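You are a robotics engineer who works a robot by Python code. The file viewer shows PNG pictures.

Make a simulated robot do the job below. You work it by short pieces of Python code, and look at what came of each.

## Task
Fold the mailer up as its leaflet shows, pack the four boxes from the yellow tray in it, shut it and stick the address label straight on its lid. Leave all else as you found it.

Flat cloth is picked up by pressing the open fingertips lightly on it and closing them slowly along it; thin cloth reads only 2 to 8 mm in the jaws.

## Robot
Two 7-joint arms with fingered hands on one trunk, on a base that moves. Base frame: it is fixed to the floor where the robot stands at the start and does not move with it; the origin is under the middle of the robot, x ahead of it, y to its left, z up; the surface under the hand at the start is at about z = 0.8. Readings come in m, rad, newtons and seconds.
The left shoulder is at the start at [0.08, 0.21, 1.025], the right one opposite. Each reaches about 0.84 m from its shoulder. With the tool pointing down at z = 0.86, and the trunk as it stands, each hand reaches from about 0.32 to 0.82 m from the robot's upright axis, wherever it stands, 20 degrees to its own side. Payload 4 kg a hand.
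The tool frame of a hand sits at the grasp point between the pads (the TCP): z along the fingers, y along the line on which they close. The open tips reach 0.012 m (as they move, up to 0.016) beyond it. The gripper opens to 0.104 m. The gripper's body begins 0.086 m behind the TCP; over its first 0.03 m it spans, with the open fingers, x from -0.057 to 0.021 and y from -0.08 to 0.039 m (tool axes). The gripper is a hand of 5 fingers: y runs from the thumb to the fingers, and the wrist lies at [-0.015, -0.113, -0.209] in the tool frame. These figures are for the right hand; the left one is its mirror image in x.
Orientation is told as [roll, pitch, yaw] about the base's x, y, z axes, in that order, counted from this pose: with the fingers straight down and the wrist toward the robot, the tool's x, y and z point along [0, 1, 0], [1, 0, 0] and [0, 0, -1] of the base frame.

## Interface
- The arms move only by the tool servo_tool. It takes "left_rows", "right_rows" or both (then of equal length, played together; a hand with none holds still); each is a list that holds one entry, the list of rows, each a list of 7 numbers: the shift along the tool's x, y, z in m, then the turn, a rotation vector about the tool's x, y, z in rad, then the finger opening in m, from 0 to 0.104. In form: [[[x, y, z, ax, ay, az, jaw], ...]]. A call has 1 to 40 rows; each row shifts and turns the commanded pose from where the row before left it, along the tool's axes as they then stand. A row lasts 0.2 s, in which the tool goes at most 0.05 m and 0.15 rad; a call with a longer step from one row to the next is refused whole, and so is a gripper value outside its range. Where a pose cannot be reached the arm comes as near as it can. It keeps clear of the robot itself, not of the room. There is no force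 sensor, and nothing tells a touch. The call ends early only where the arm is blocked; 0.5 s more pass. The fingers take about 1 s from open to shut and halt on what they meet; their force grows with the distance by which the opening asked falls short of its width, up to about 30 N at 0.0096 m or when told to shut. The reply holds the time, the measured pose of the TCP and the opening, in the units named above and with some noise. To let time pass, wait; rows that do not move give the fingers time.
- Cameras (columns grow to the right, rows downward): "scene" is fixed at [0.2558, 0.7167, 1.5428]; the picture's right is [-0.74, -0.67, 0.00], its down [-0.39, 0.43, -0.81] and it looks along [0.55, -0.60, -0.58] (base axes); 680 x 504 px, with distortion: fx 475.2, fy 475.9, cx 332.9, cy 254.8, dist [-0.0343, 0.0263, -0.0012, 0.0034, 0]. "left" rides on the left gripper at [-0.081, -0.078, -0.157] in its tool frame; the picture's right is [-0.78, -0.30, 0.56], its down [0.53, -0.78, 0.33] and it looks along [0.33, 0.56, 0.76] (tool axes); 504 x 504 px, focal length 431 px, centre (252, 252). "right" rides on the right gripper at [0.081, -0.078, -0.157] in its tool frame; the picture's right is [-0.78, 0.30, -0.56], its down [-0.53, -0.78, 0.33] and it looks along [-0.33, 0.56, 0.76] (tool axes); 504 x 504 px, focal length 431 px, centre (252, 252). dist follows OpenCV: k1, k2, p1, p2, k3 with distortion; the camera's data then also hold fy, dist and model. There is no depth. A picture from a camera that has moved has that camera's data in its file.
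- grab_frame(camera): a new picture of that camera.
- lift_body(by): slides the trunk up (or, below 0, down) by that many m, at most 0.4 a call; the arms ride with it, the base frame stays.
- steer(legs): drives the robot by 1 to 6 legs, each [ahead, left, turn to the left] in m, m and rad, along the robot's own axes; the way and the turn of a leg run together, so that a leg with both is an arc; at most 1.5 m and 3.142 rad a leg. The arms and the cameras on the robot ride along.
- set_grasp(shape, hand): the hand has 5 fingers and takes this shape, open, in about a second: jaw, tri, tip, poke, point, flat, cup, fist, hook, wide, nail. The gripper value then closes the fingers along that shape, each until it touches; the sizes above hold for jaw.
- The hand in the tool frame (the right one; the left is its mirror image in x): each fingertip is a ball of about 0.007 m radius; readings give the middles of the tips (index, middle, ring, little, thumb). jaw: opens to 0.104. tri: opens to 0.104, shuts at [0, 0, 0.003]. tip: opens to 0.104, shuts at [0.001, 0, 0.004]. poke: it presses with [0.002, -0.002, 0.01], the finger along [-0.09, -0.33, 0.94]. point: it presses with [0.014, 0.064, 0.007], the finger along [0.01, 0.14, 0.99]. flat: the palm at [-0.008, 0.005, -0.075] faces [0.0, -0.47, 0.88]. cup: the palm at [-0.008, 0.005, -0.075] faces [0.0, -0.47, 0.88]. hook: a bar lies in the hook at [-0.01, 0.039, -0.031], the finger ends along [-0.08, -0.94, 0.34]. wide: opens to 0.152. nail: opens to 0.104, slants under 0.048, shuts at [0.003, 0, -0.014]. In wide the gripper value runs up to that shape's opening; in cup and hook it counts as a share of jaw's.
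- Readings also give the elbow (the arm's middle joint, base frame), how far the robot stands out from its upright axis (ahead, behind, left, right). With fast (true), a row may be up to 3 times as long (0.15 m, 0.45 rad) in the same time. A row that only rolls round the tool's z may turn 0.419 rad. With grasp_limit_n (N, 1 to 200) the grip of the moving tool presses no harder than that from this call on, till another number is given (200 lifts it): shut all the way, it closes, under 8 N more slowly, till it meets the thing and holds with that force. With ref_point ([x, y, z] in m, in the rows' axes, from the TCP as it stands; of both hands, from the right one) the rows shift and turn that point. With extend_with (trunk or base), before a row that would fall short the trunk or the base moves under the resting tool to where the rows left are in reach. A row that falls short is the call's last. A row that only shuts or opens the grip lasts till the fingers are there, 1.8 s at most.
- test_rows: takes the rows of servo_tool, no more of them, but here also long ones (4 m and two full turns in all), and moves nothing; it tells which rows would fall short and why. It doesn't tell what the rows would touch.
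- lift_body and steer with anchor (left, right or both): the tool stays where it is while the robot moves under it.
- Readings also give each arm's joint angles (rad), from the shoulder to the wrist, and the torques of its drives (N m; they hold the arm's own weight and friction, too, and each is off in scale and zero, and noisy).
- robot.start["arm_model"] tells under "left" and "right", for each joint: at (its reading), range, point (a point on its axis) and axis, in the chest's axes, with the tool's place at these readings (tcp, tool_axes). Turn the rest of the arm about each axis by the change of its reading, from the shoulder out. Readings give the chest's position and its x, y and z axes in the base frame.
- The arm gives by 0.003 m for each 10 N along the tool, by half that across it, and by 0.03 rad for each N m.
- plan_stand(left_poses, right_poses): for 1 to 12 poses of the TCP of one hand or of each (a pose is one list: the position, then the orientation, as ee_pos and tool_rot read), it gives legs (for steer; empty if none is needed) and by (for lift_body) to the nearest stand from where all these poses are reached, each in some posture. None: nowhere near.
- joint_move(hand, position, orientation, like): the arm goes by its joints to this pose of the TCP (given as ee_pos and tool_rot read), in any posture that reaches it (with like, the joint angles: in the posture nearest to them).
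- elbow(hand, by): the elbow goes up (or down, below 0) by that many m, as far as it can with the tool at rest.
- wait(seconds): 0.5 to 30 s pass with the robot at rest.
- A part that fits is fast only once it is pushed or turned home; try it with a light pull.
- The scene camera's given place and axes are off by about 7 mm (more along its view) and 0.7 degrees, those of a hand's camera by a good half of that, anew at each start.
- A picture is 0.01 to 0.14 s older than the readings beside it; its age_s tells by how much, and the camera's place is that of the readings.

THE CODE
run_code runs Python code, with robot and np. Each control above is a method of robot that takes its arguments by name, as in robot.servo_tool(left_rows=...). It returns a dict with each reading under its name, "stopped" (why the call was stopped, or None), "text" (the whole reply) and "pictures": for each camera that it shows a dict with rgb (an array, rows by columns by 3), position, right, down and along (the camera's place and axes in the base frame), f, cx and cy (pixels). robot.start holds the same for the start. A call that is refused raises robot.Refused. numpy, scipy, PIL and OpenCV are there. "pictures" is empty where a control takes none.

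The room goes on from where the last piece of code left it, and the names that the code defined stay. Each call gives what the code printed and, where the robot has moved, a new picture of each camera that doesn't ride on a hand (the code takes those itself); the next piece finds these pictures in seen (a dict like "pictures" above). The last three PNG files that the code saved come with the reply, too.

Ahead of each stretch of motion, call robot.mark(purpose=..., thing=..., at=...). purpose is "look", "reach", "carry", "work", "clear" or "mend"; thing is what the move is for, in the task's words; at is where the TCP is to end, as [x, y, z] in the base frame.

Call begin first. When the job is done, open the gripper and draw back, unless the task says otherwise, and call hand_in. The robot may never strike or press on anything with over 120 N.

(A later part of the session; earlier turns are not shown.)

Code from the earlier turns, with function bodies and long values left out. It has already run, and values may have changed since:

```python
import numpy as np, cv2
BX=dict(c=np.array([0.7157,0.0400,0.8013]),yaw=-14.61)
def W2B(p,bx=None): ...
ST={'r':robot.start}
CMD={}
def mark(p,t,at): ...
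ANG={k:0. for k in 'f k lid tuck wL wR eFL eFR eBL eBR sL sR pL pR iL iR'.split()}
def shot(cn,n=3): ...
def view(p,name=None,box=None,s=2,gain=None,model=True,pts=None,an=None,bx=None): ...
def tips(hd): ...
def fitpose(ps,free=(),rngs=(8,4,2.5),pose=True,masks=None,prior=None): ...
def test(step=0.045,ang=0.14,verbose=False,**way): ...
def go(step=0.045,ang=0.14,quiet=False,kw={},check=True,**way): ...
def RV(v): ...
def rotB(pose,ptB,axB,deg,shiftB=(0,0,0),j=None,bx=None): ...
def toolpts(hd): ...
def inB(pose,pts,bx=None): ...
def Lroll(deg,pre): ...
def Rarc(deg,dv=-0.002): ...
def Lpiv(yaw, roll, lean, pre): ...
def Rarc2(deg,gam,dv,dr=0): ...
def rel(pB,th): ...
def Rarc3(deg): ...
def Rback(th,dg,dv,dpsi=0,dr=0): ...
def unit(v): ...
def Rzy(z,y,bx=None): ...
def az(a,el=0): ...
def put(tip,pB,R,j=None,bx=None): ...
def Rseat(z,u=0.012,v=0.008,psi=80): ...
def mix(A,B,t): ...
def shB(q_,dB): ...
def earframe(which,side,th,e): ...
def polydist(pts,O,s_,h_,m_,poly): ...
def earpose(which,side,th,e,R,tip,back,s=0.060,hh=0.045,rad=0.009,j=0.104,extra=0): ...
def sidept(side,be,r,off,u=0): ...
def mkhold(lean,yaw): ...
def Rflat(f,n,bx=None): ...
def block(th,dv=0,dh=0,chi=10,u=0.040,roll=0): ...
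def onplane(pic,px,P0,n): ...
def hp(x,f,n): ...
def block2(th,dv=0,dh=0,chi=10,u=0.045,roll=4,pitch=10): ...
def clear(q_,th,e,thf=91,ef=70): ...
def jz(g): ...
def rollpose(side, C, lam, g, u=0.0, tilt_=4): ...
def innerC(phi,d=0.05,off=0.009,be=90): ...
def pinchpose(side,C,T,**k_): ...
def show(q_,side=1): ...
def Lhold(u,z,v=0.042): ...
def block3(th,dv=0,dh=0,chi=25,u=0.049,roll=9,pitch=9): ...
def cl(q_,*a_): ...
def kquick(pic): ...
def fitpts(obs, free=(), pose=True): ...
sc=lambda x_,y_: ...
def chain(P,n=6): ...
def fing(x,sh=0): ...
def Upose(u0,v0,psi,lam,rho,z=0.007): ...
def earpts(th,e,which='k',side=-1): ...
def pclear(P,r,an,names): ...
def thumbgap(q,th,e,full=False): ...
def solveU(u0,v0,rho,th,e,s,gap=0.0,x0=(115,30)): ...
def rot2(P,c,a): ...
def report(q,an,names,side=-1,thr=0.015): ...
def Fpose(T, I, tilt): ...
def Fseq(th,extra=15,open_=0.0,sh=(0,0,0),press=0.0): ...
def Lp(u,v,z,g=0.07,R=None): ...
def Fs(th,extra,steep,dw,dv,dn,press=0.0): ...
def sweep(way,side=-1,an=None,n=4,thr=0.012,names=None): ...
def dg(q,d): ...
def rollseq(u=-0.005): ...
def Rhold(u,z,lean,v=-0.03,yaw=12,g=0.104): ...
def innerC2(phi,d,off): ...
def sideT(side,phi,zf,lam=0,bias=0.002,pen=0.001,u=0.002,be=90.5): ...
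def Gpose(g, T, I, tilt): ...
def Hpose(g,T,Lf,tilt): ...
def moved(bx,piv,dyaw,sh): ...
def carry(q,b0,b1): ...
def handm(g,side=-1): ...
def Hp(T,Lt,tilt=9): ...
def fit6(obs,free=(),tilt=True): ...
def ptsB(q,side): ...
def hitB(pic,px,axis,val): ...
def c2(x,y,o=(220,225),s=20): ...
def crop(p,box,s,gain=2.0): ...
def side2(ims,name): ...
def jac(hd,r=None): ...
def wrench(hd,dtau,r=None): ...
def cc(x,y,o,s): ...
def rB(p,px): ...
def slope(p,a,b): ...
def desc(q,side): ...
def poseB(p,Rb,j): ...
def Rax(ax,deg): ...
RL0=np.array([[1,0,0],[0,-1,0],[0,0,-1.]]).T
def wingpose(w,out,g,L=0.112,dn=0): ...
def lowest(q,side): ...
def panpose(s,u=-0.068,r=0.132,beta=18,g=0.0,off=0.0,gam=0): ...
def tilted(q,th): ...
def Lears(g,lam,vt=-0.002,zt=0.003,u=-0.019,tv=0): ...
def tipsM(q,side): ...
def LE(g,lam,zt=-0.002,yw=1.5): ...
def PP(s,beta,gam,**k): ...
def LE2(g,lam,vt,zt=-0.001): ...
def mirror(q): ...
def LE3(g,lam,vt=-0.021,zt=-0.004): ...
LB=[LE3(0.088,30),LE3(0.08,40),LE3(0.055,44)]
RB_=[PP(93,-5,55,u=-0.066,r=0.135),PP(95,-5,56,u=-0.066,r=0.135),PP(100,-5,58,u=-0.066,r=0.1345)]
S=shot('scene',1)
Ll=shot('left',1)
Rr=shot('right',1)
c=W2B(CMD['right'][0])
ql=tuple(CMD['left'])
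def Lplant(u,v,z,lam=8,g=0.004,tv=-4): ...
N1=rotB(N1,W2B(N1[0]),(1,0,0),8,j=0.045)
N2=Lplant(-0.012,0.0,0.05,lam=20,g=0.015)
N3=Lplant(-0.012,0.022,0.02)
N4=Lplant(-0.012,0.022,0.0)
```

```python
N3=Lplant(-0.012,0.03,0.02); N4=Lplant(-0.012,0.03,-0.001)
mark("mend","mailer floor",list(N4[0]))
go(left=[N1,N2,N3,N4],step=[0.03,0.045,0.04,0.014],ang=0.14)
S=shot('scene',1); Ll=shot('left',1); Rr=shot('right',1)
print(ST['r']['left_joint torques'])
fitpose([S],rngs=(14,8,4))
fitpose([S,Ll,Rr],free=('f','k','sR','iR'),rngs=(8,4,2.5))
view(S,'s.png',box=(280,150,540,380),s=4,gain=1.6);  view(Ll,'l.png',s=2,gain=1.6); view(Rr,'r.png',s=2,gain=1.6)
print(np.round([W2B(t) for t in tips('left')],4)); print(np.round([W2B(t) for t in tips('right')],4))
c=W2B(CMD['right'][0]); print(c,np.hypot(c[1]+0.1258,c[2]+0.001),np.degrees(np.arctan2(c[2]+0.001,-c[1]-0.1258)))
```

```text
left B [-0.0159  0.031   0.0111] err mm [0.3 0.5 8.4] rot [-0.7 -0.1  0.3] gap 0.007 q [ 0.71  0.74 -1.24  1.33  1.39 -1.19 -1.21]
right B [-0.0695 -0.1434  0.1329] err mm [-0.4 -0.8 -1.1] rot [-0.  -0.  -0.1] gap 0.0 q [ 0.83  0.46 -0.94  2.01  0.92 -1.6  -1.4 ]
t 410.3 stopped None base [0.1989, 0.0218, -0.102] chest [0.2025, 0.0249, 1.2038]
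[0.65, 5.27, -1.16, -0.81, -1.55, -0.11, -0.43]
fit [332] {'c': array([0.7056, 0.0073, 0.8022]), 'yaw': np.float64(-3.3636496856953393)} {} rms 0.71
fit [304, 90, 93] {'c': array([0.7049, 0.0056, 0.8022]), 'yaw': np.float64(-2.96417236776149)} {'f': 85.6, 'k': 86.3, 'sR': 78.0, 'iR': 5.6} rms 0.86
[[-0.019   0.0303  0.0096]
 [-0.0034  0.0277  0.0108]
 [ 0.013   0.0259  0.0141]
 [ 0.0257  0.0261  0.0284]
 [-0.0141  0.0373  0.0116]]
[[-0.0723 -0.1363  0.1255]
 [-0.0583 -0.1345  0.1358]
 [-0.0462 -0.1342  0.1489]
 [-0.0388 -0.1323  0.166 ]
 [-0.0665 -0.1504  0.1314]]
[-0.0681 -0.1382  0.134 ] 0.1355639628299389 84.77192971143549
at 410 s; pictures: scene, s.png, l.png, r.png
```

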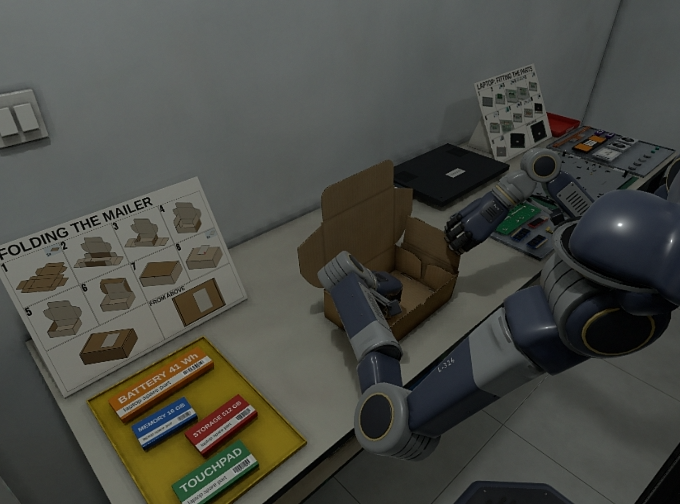

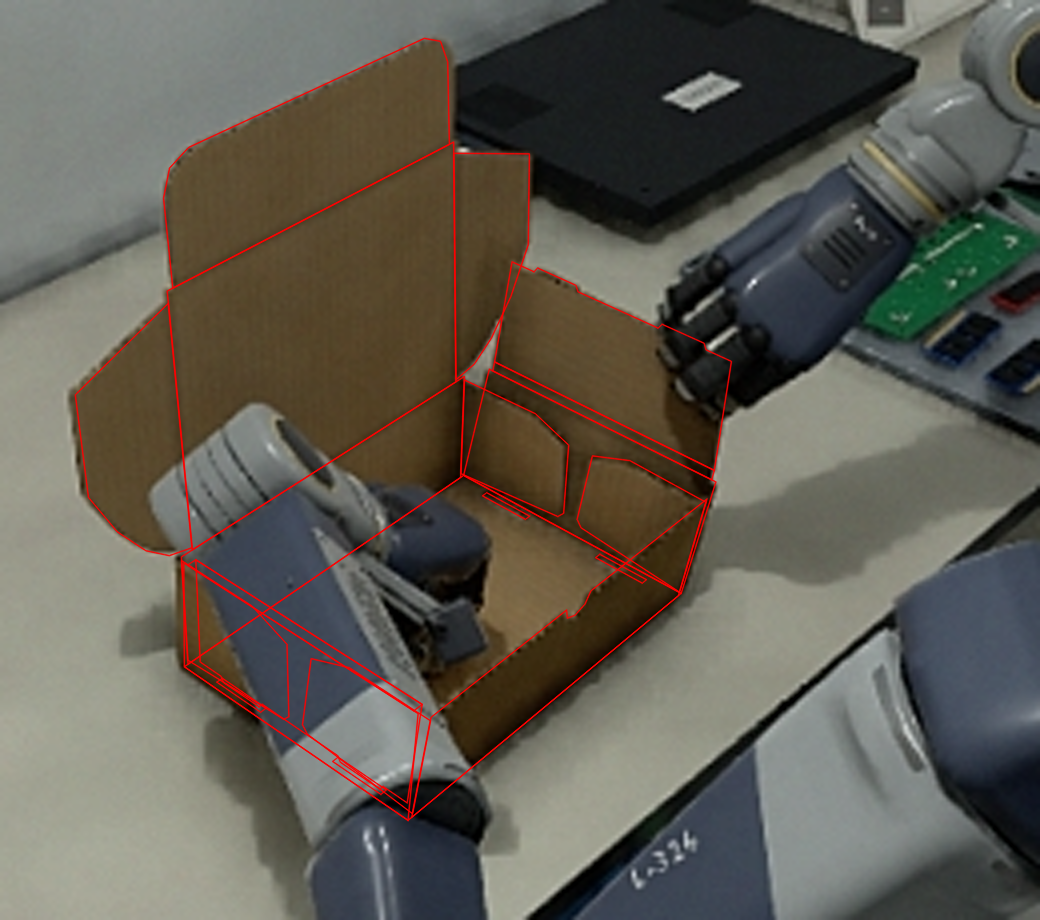

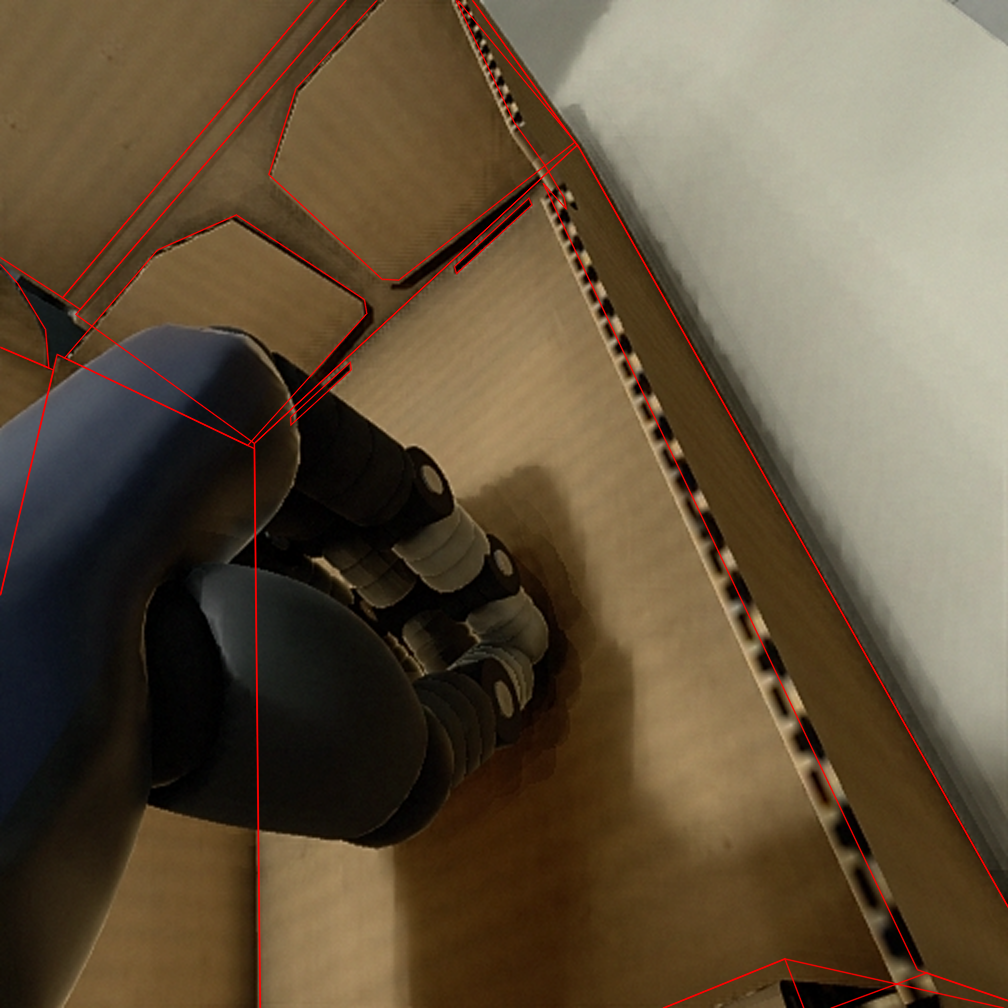

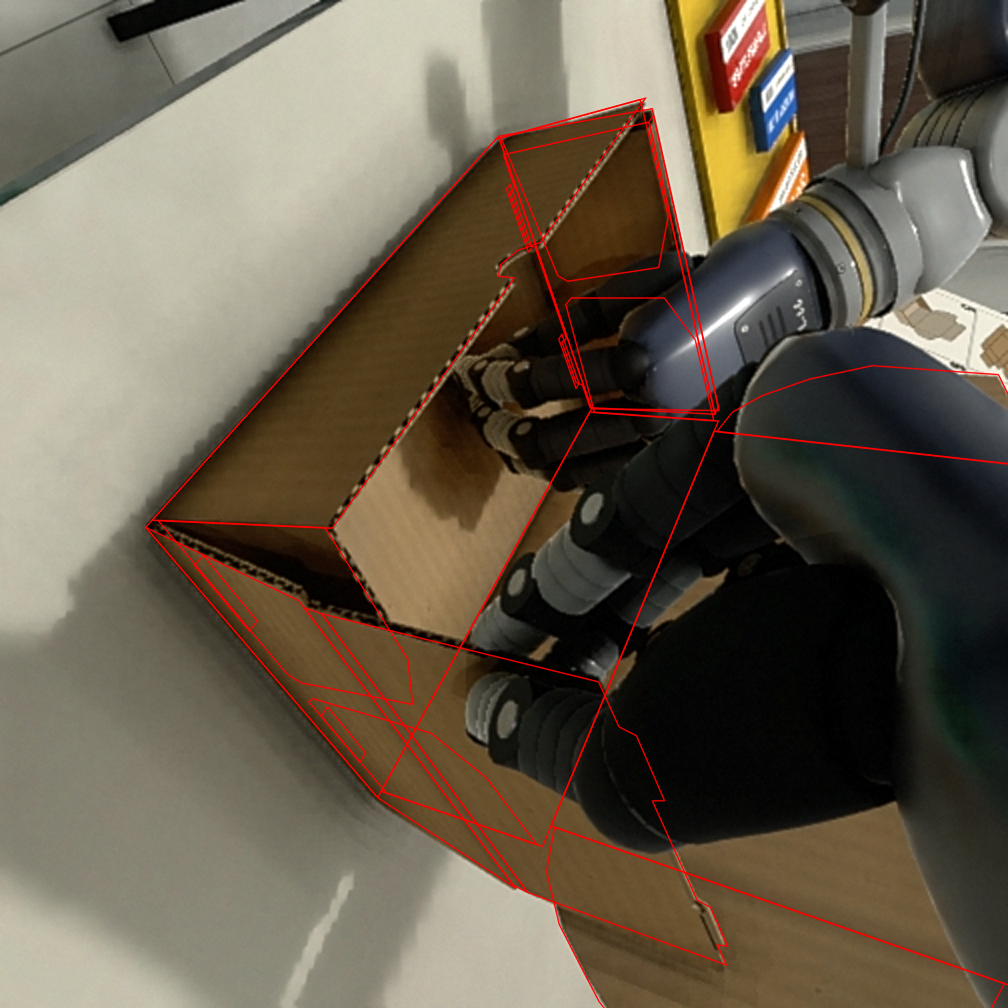

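```python
RS=[mirror(q) for q in rollseq(0.0)]
Fw=[PP(93,-12,58,u=-0.068,r=0.1355),PP(101,-8,58,u=-0.068,r=0.135)]
Bk=[PP(85,-4,60,u=-0.068,r=0.1355),PP(68,2,63,u=-0.068,r=0.136,g=0.006),PP(53,8,66,u=-0.068,r=0.138,g=0.03),PP(48,16,72,u=-0.072,r=0.185,g=0.06)]
Y1=shB(RS[0],(-0.01,-0.03,0.075)); Y1=(Y1[0],Y1[1],0.1)
Y2=shB(RS[0],(0,-0.008,0.014))
test(right=Fw+Bk+[Y1,Y2]+RS[1:],verbose=True)
mark("work","mailer right side wall",list(Fw[-1][0]))
go(right=Fw,step=0.015,ang=0.14)
Ra=shot('right',1)
mark("reach","mailer right inner wall",list(Y2[0]))
go(right=Bk+[Y1,Y2],step=[0.03,0.03,0.03,0.035,0.045,0.04],ang=0.14,kw={'grasp_limit_n':200})
S=shot('scene',1); Ll=shot('left',1); Rr=shot('right',1)
an_=dict(ANG); an_.update(sR=91,pR=8,iR=8); view(Ra,'r0.png',s=2,gain=1.6,an=an_)
ANG.update(sR=48,pR=2,iR=2,eFR=84,eBR=84)
fitpose([S,Ll],free=('sR','iR','eFR','eBR'),rngs=(14,8,4,2.5))
view(S,'s.png',box=(280,150,540,380),s=4,gain=1.6);  view(Ll,'l.png',s=2,gain=1.6)
```

```text
32 rows: every row is in reach
left B [-0.0134  0.0346  0.0121] err mm [ 1.7 -0.3  9.4] rot [-0.7 -0.3  0.2] gap 0.0041 q [ 0.71  0.74 -1.24  1.33  1.39 -1.19 -1.21]
right B [-0.0685 -0.1012  0.1311] err mm [-0.5 -1.2 -0.4] rot [-0.3 -0.1  0.2] gap 0.0 q [ 0.71  0.47 -0.97  2.01  0.84 -1.54 -1.27]
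t 411.6 stopped None base [0.1989, 0.0217, -0.102] chest [0.2016, 0.0261, 1.2037]
left B [-0.0128  0.0331  0.0144] err mm [ 2.4 -1.8 11.7] rot [-0.3 -0.5  0.1] gap 0.0067 q [ 0.71  0.74 -1.24  1.34  1.38 -1.18 -1.2 ]
right B [-0.0136 -0.3179  0.0781] err mm [-2.4 -2.2 -1.3] rot [ 0.  -0.  -0.2] gap 0.1034 q [ 0.86  0.93 -0.83  0.94  1.54 -1.78 -1.71]
t 415.5 stopped None base [0.1989, 0.0217, -0.102] chest [0.2018, 0.0248, 1.2027]
fit [326, 64] {'c': array([0.703 , 0.0123, 0.8022]), 'yaw': np.float64(-3.01378562806316)} {'sR': 45.2, 'iR': -2.6, 'eFR': 82.4, 'eBR': 76.5} rms 0.8
at 415 s; pictures: scene, r0.png, s.png, l.png
```

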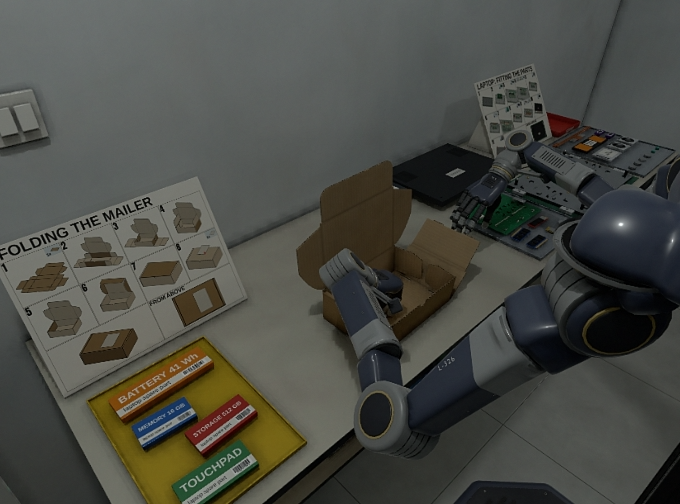

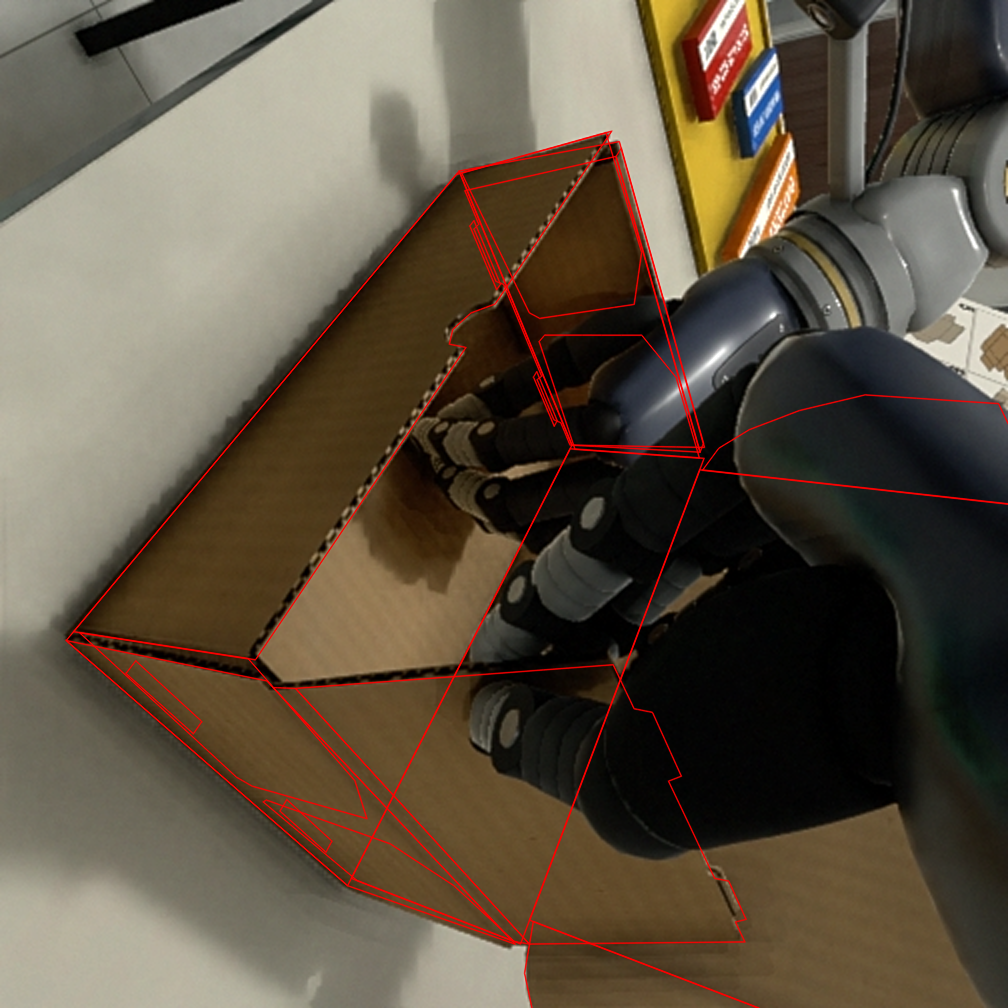

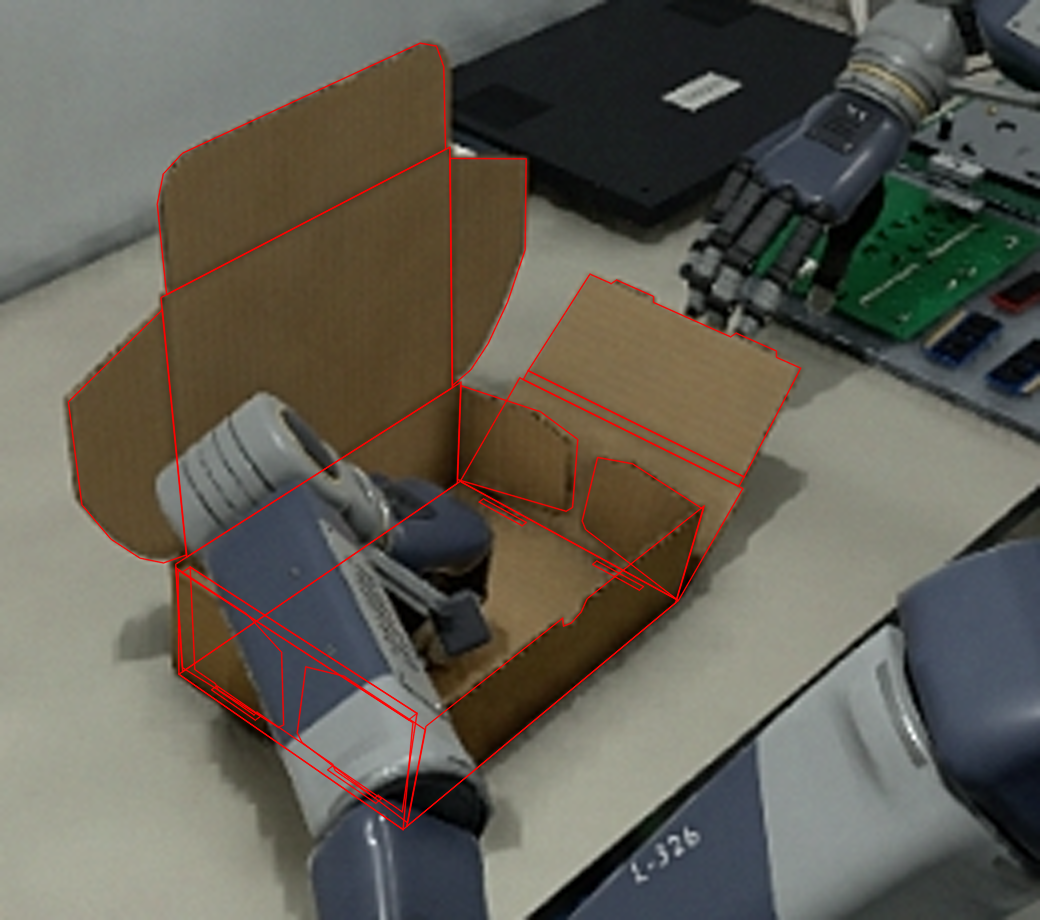

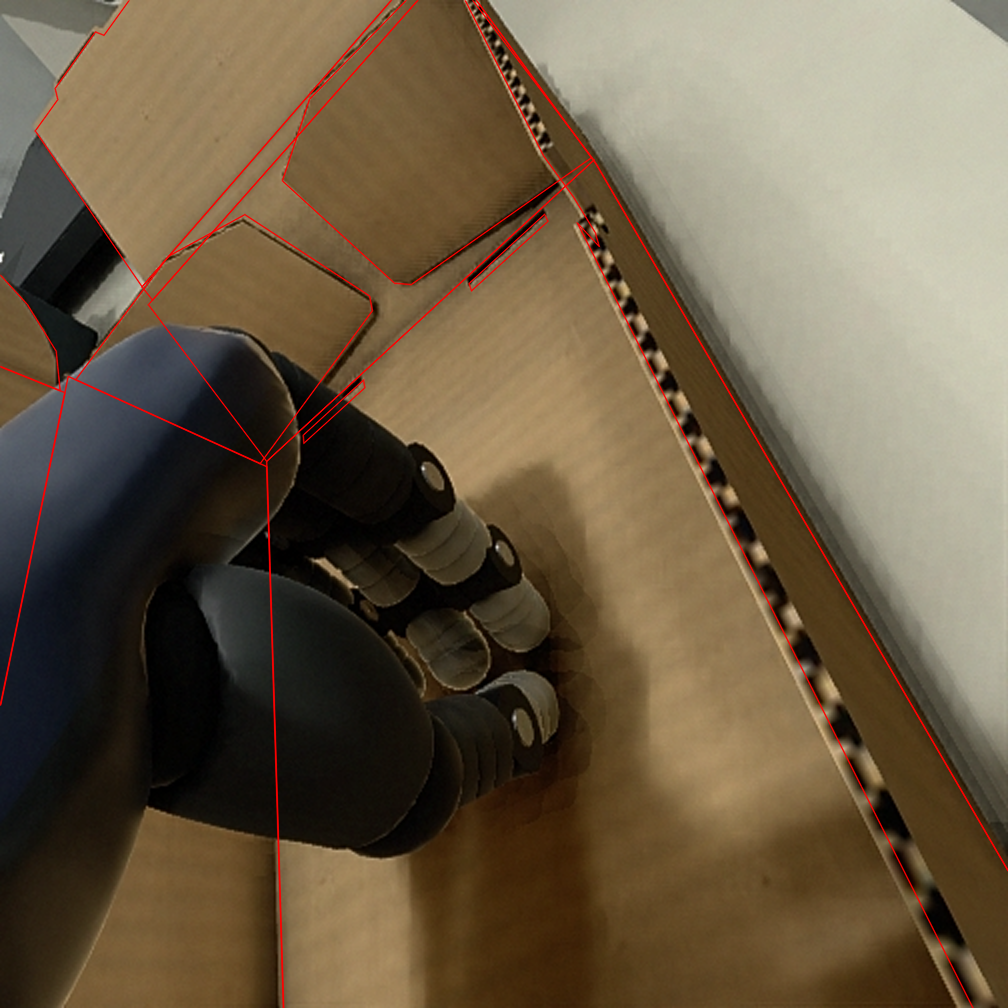

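```python
RS=[mirror(q) for q in rollseq(0.0)]
def atmid(w,z,q0=RS[1]):
    m=ptsB(q0,-1)[1]; return shB(q0,(0,-w-m[1],z-m[2]))
A_=[atmid(0.246,0.092),atmid(0.224,0.108),atmid(0.198,0.122),atmid(0.165,0.131),atmid(0.138,0.134),RS[4],RS[5]]
mark("work","mailer right inner wall",list(RS[5][0]))
go(right=A_,step=0.02,ang=0.1)
S=shot('scene',1); Ll=shot('left',1); Rr=shot('right',1)
ANG.update(sR=86,pR=25,iR=25,eFR=89,eBR=89)
fitpose([S,Ll,Rr],free=('sR','iR','pR'),rngs=(10,6,3))
view(S,'s.png',box=(280,150,540,380),s=4,gain=1.6);  view(Ll,'l.png',s=2,gain=1.6); view(Rr,'r.png',s=2,gain=1.6)
print(np.round([W2B(t) for t in tips('right')],4))
```

```text
left B [-0.0122  0.028   0.0133] err mm [ 0.7 -0.4 10.6] rot [-0.3 -0.4  0.1] gap 0.005 q [ 0.71  0.74 -1.24  1.34  1.38 -1.19 -1.2 ]
right B [-0.0154 -0.1435  0.0983] err mm [-4.1 -1.6  1. ] rot [ 0.3  0.1 -0.2] gap 0.093 q [ 0.7   0.68 -0.8   1.2   1.68 -1.56 -1.49]
t 418.6 stopped None base [0.1989, 0.0217, -0.102] chest [0.2015, 0.0251, 1.2025]
fit [280, 69, 132] {'c': array([0.7035, 0.0083, 0.8022]), 'yaw': np.float64(-2.409481114888642)} {'sR': 89.1, 'iR': -8.4, 'pR': 53.4} rms 0.84
[[-0.0231 -0.0927  0.1229]
 [-0.0053 -0.0921  0.1243]
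 [ 0.0093 -0.0945  0.1291]
 [ 0.0232 -0.1062  0.1435]
 [-0.0176 -0.1843  0.0662]]
at 419 s; pictures: scene, s.png, l.png, r.png
```

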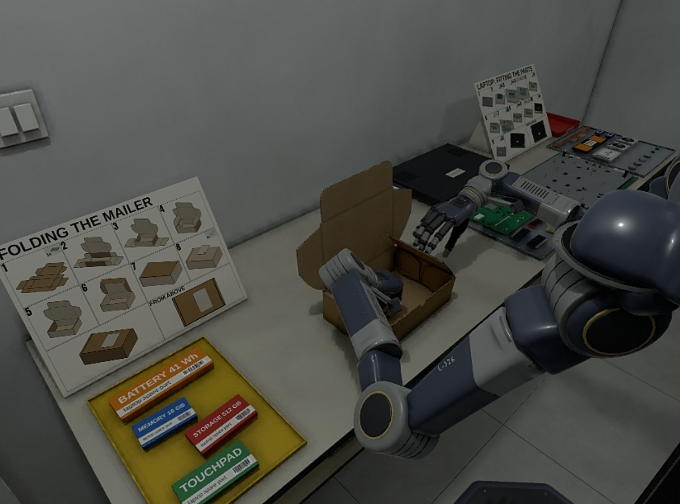

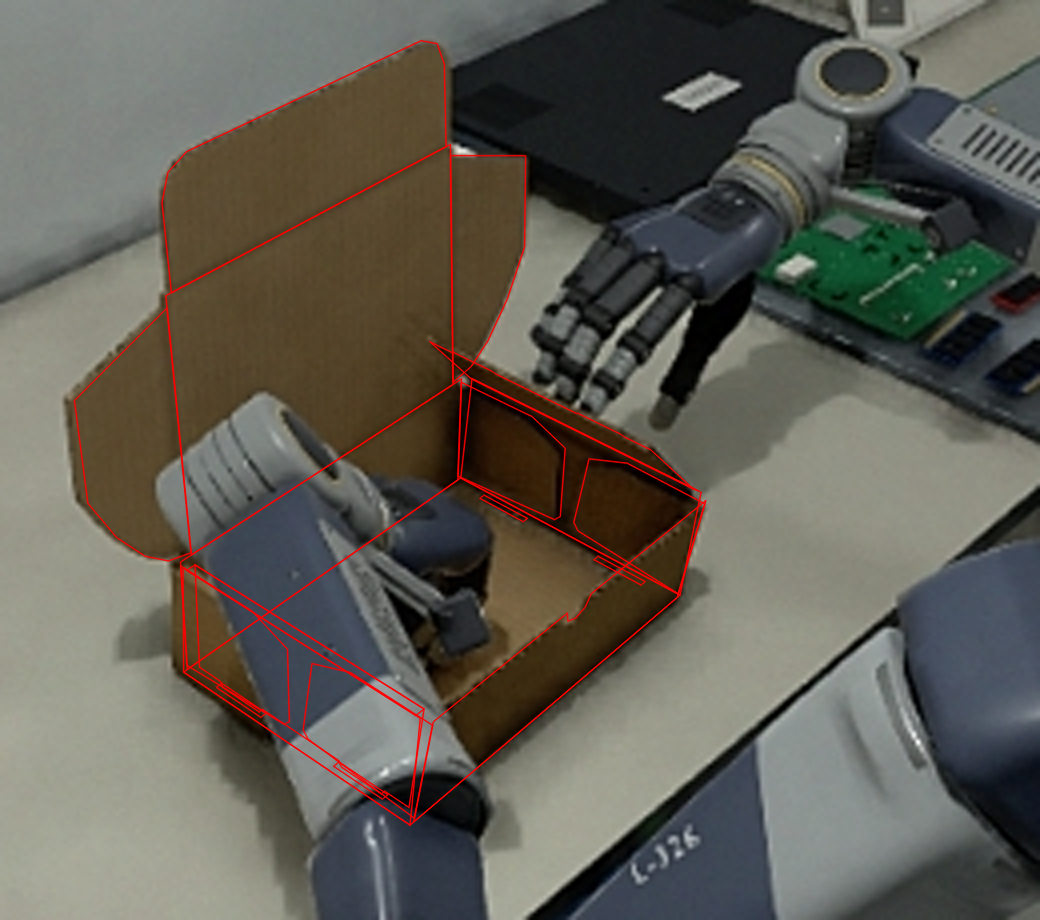

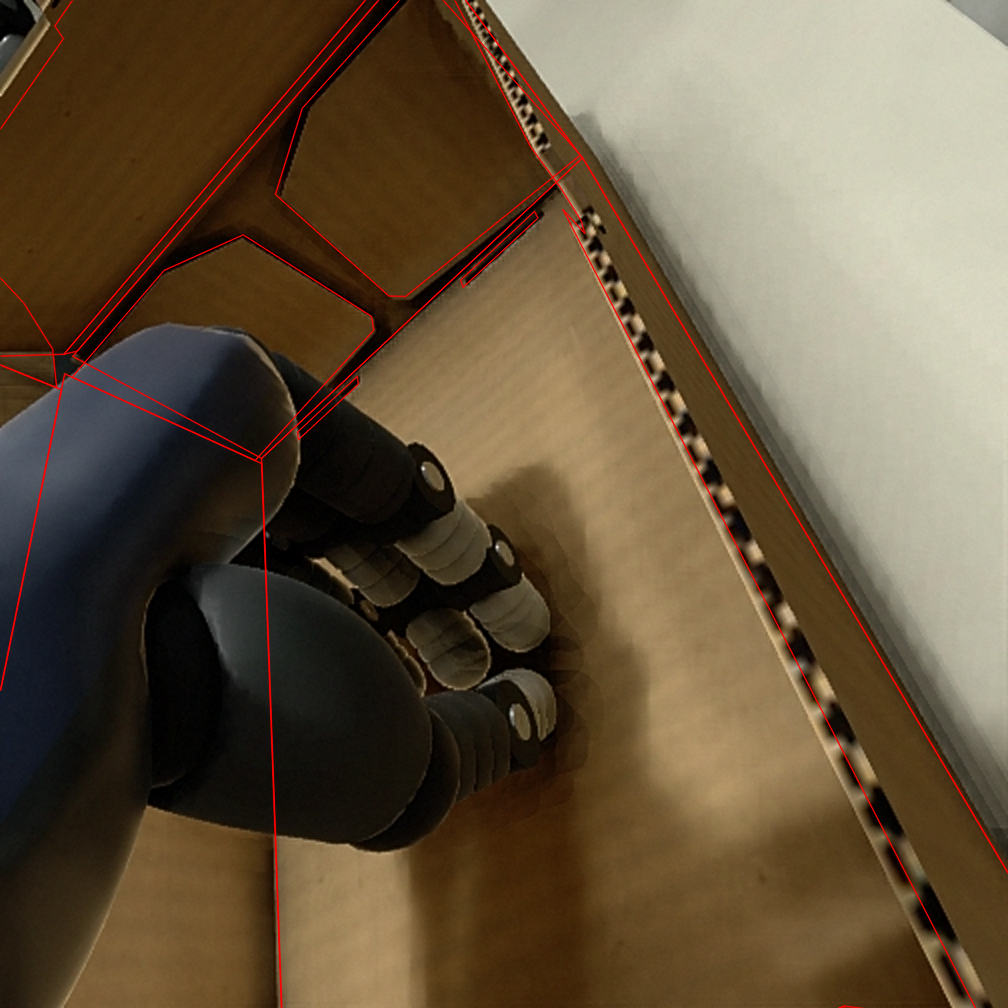

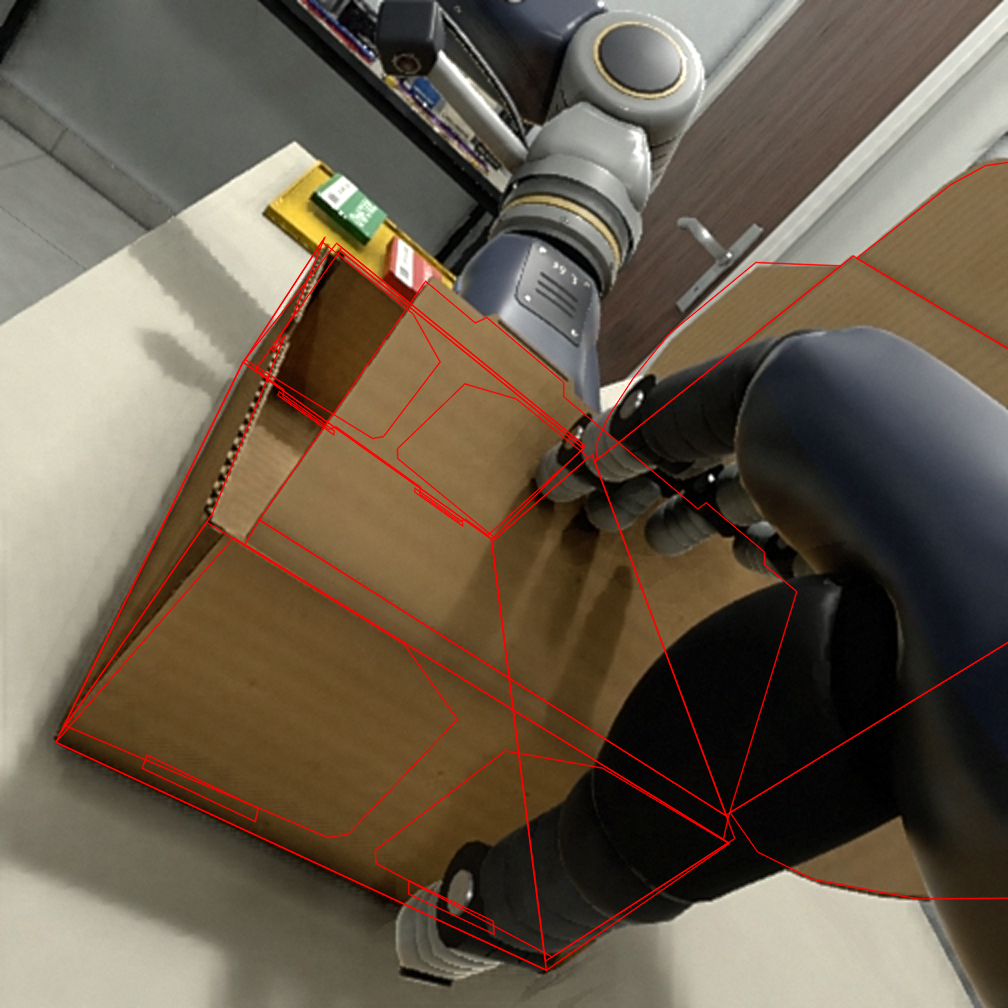

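```python
RS=[mirror(q) for q in rollseq(0.003)]
go(right=RS[6:10],step=0.014,ang=0.08)
S=shot('scene',1); Ll=shot('left',1); Rr=shot('right',1)
ANG.update(sR=88,pR=65,iR=62)
fitpose([S,Ll,Rr],free=('sR','iR'),rngs=(10,6,3))
view(S,'s.png',box=(280,150,540,380),s=4,gain=1.6);  view(Ll,'l.png',s=2,gain=1.6); view(Rr,'r.png',s=2,gain=1.6)
print(np.round([W2B(t) for t in tips('right')],4))
```

```text
left B [-0.0116  0.0329  0.0136] err mm [ 1.6  0.5 10.9] rot [-0.4 -0.4  0.2] gap 0.0044 q [ 0.71  0.74 -1.24  1.34  1.38 -1.19 -1.2 ]
right B [-0.0096 -0.1083  0.054 ] err mm [-1.1 -1.1  2.5] rot [ 0.1 -0.1 -0.1] gap 0.046 q [ 0.6   0.73 -0.95  1.26  1.42 -1.42 -1.35]
t 420.7 stopped None base [0.1989, 0.0218, -0.102] chest [0.2008, 0.0254, 1.2038]
fit [238, 25, 114] {'c': array([0.704 , 0.0088, 0.8022]), 'yaw': np.float64(-2.818526630586619)} {'sR': 89.4, 'iR': 63.8} rms 0.82
[[-0.0151 -0.0781  0.0569]
 [ 0.0014 -0.0782  0.0581]
 [ 0.0171 -0.0826  0.0626]
 [ 0.031  -0.0825  0.0753]
 [-0.0091 -0.1345  0.0447]]
at 421 s; pictures: scene, s.png, l.png, r.png
```

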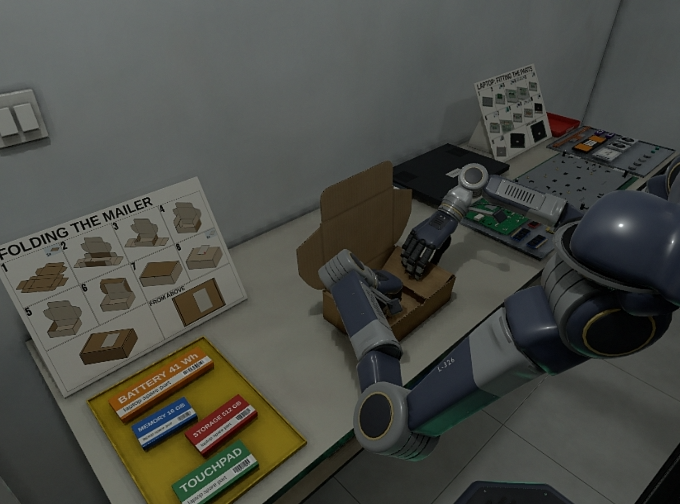

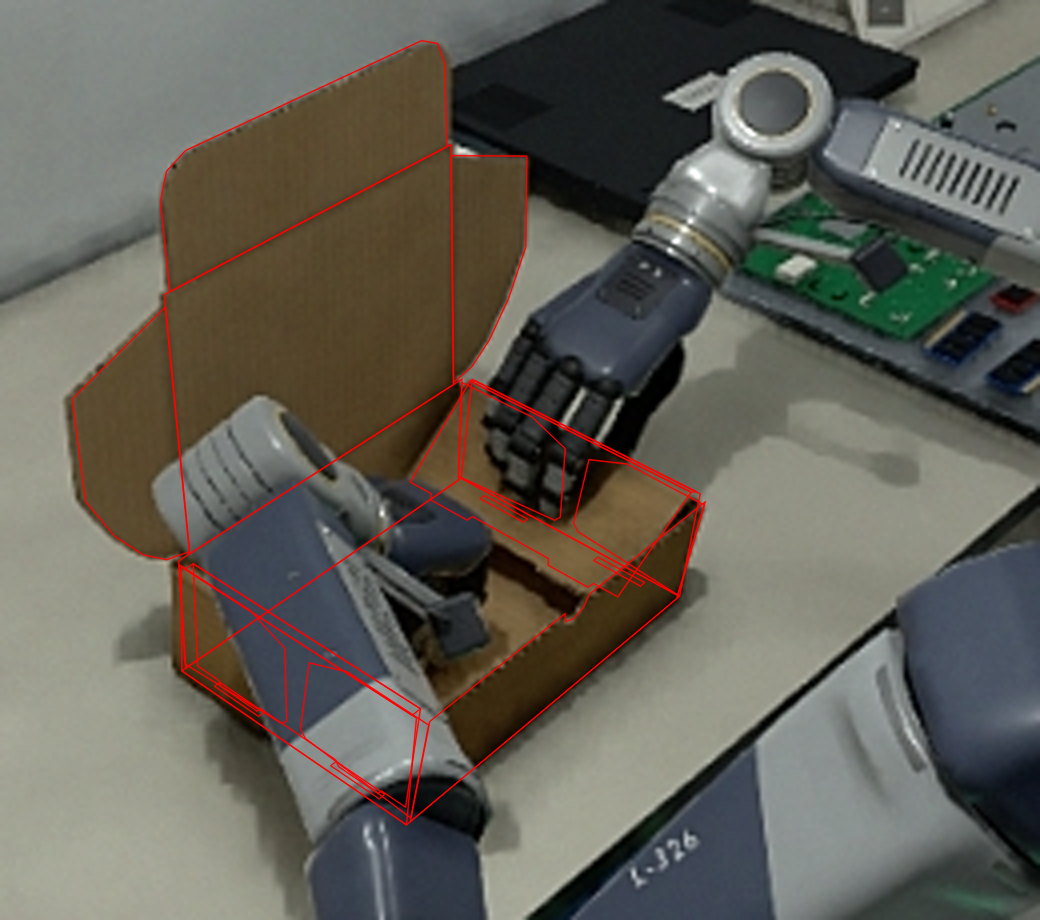

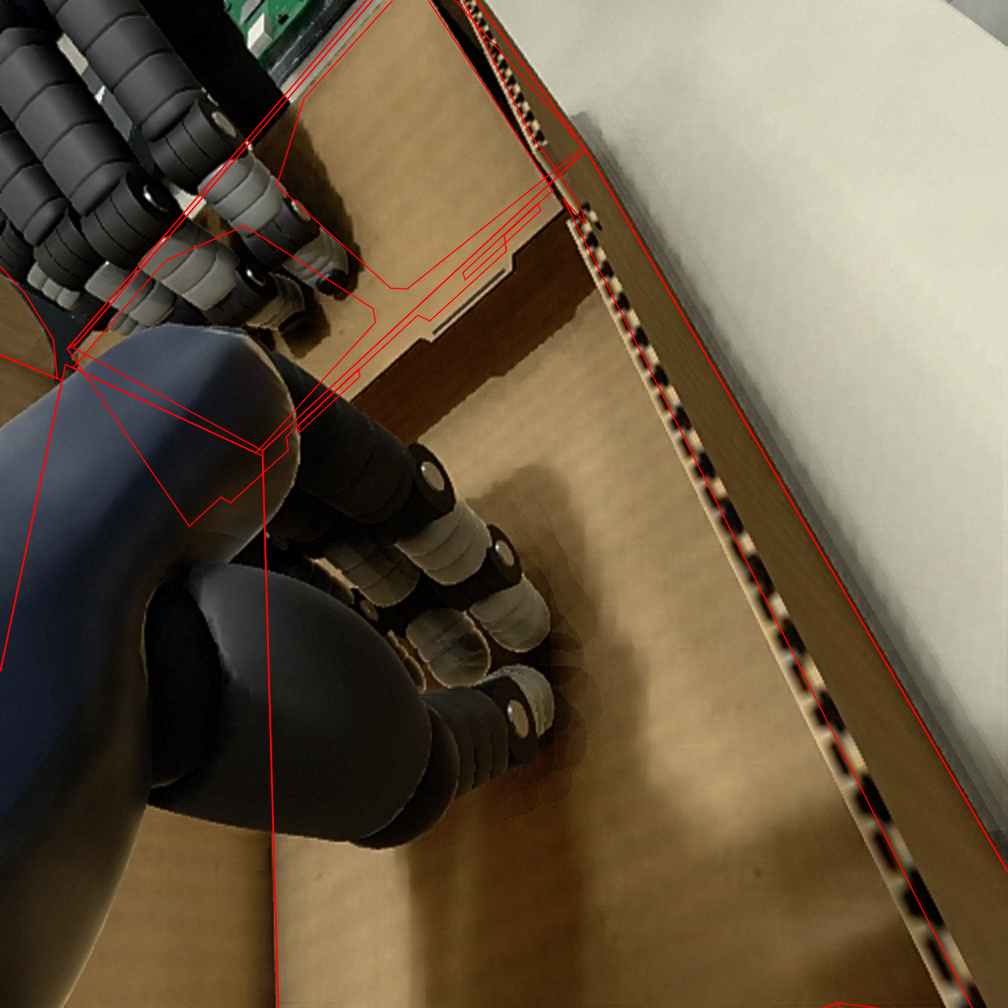

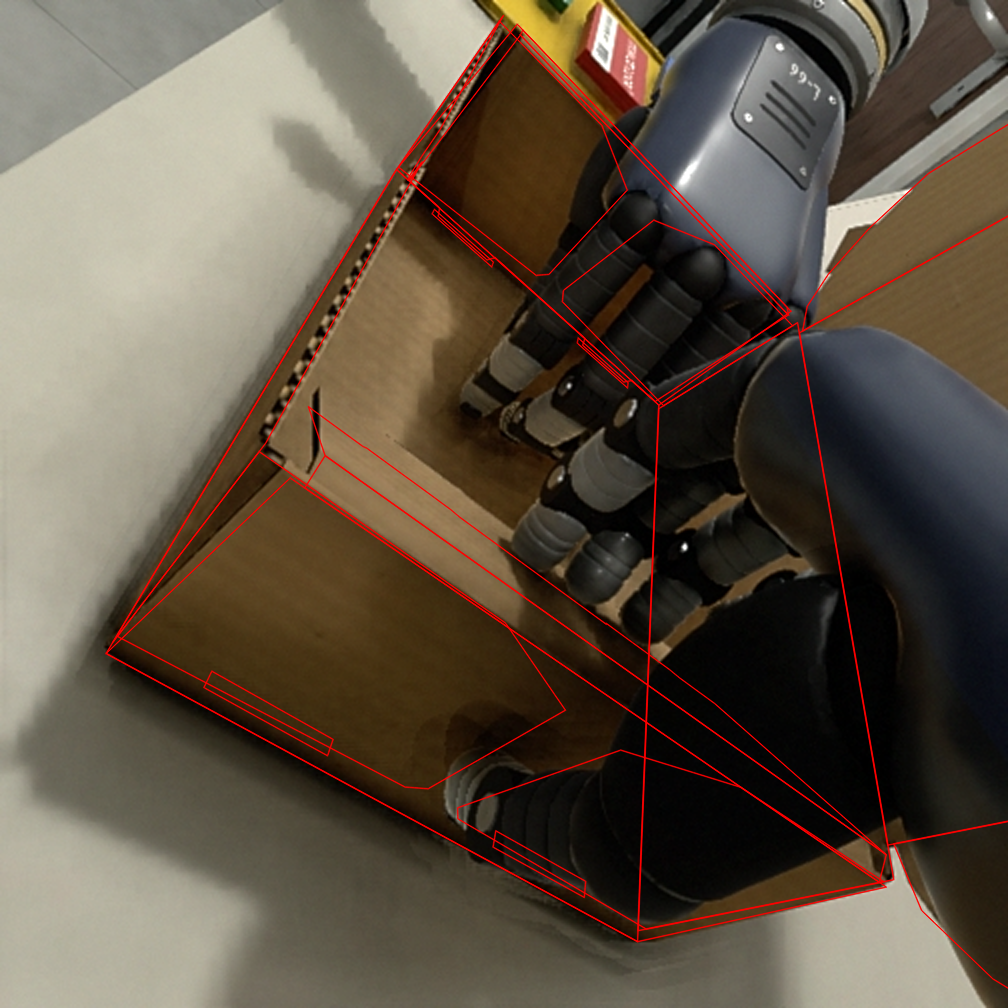

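```python
RS=[mirror(q) for q in rollseq(-0.004)]
Pz=mirror(rollpose(1,(0.1145,0.024),0,0.003,u=-0.008))
go(right=[RS[10],RS[11],Pz],step=0.008,ang=0.06)
S=shot('scene',1); Ll=shot('left',1); Rr=shot('right',1)
ANG.update(sR=90,pR=80,iR=100)
fitpose([S,Ll,Rr],free=('f','k'),rngs=(8,4,3))
view(Ll,'l.png',box=(0,0,320,280),s=4,gain=2.2,model=False); view(Rr,'r.png',s=2,gain=1.6,model=False)
print(np.round([W2B(t) for t in tips('right')],4))
```

```text
left B [-0.0121  0.0327  0.0134] err mm [ 1.8  0.9 10.7] rot [-0.5 -0.4  0.2] gap 0.0051 q [ 0.71  0.74 -1.24  1.34  1.38 -1.19 -1.2 ]
right B [-0.022  -0.1191  0.0303] err mm [-2.8  3.9  3.2] rot [ 0.5 -0.2 -0.4] gap 0.0303 q [ 0.61  0.74 -1.05  1.35  1.22 -1.43 -1.21]
t 422.4 stopped None base [0.199, 0.0218, -0.102] chest [0.2018, 0.0269, 1.2033]
fit [243, 23, 80] {'c': array([0.7041, 0.0097, 0.8022]), 'yaw': np.float64(-2.938188234091073)} {'f': 85.6, 'k': 86.7} rms 0.76
[[-0.026  -0.0957  0.026 ]
 [-0.0103 -0.0947  0.028 ]
 [ 0.0051 -0.0959  0.0322]
 [ 0.019  -0.0987  0.0453]
 [-0.023  -0.1313  0.0289]]
at 423 s; pictures: scene, l.png, r.png
```

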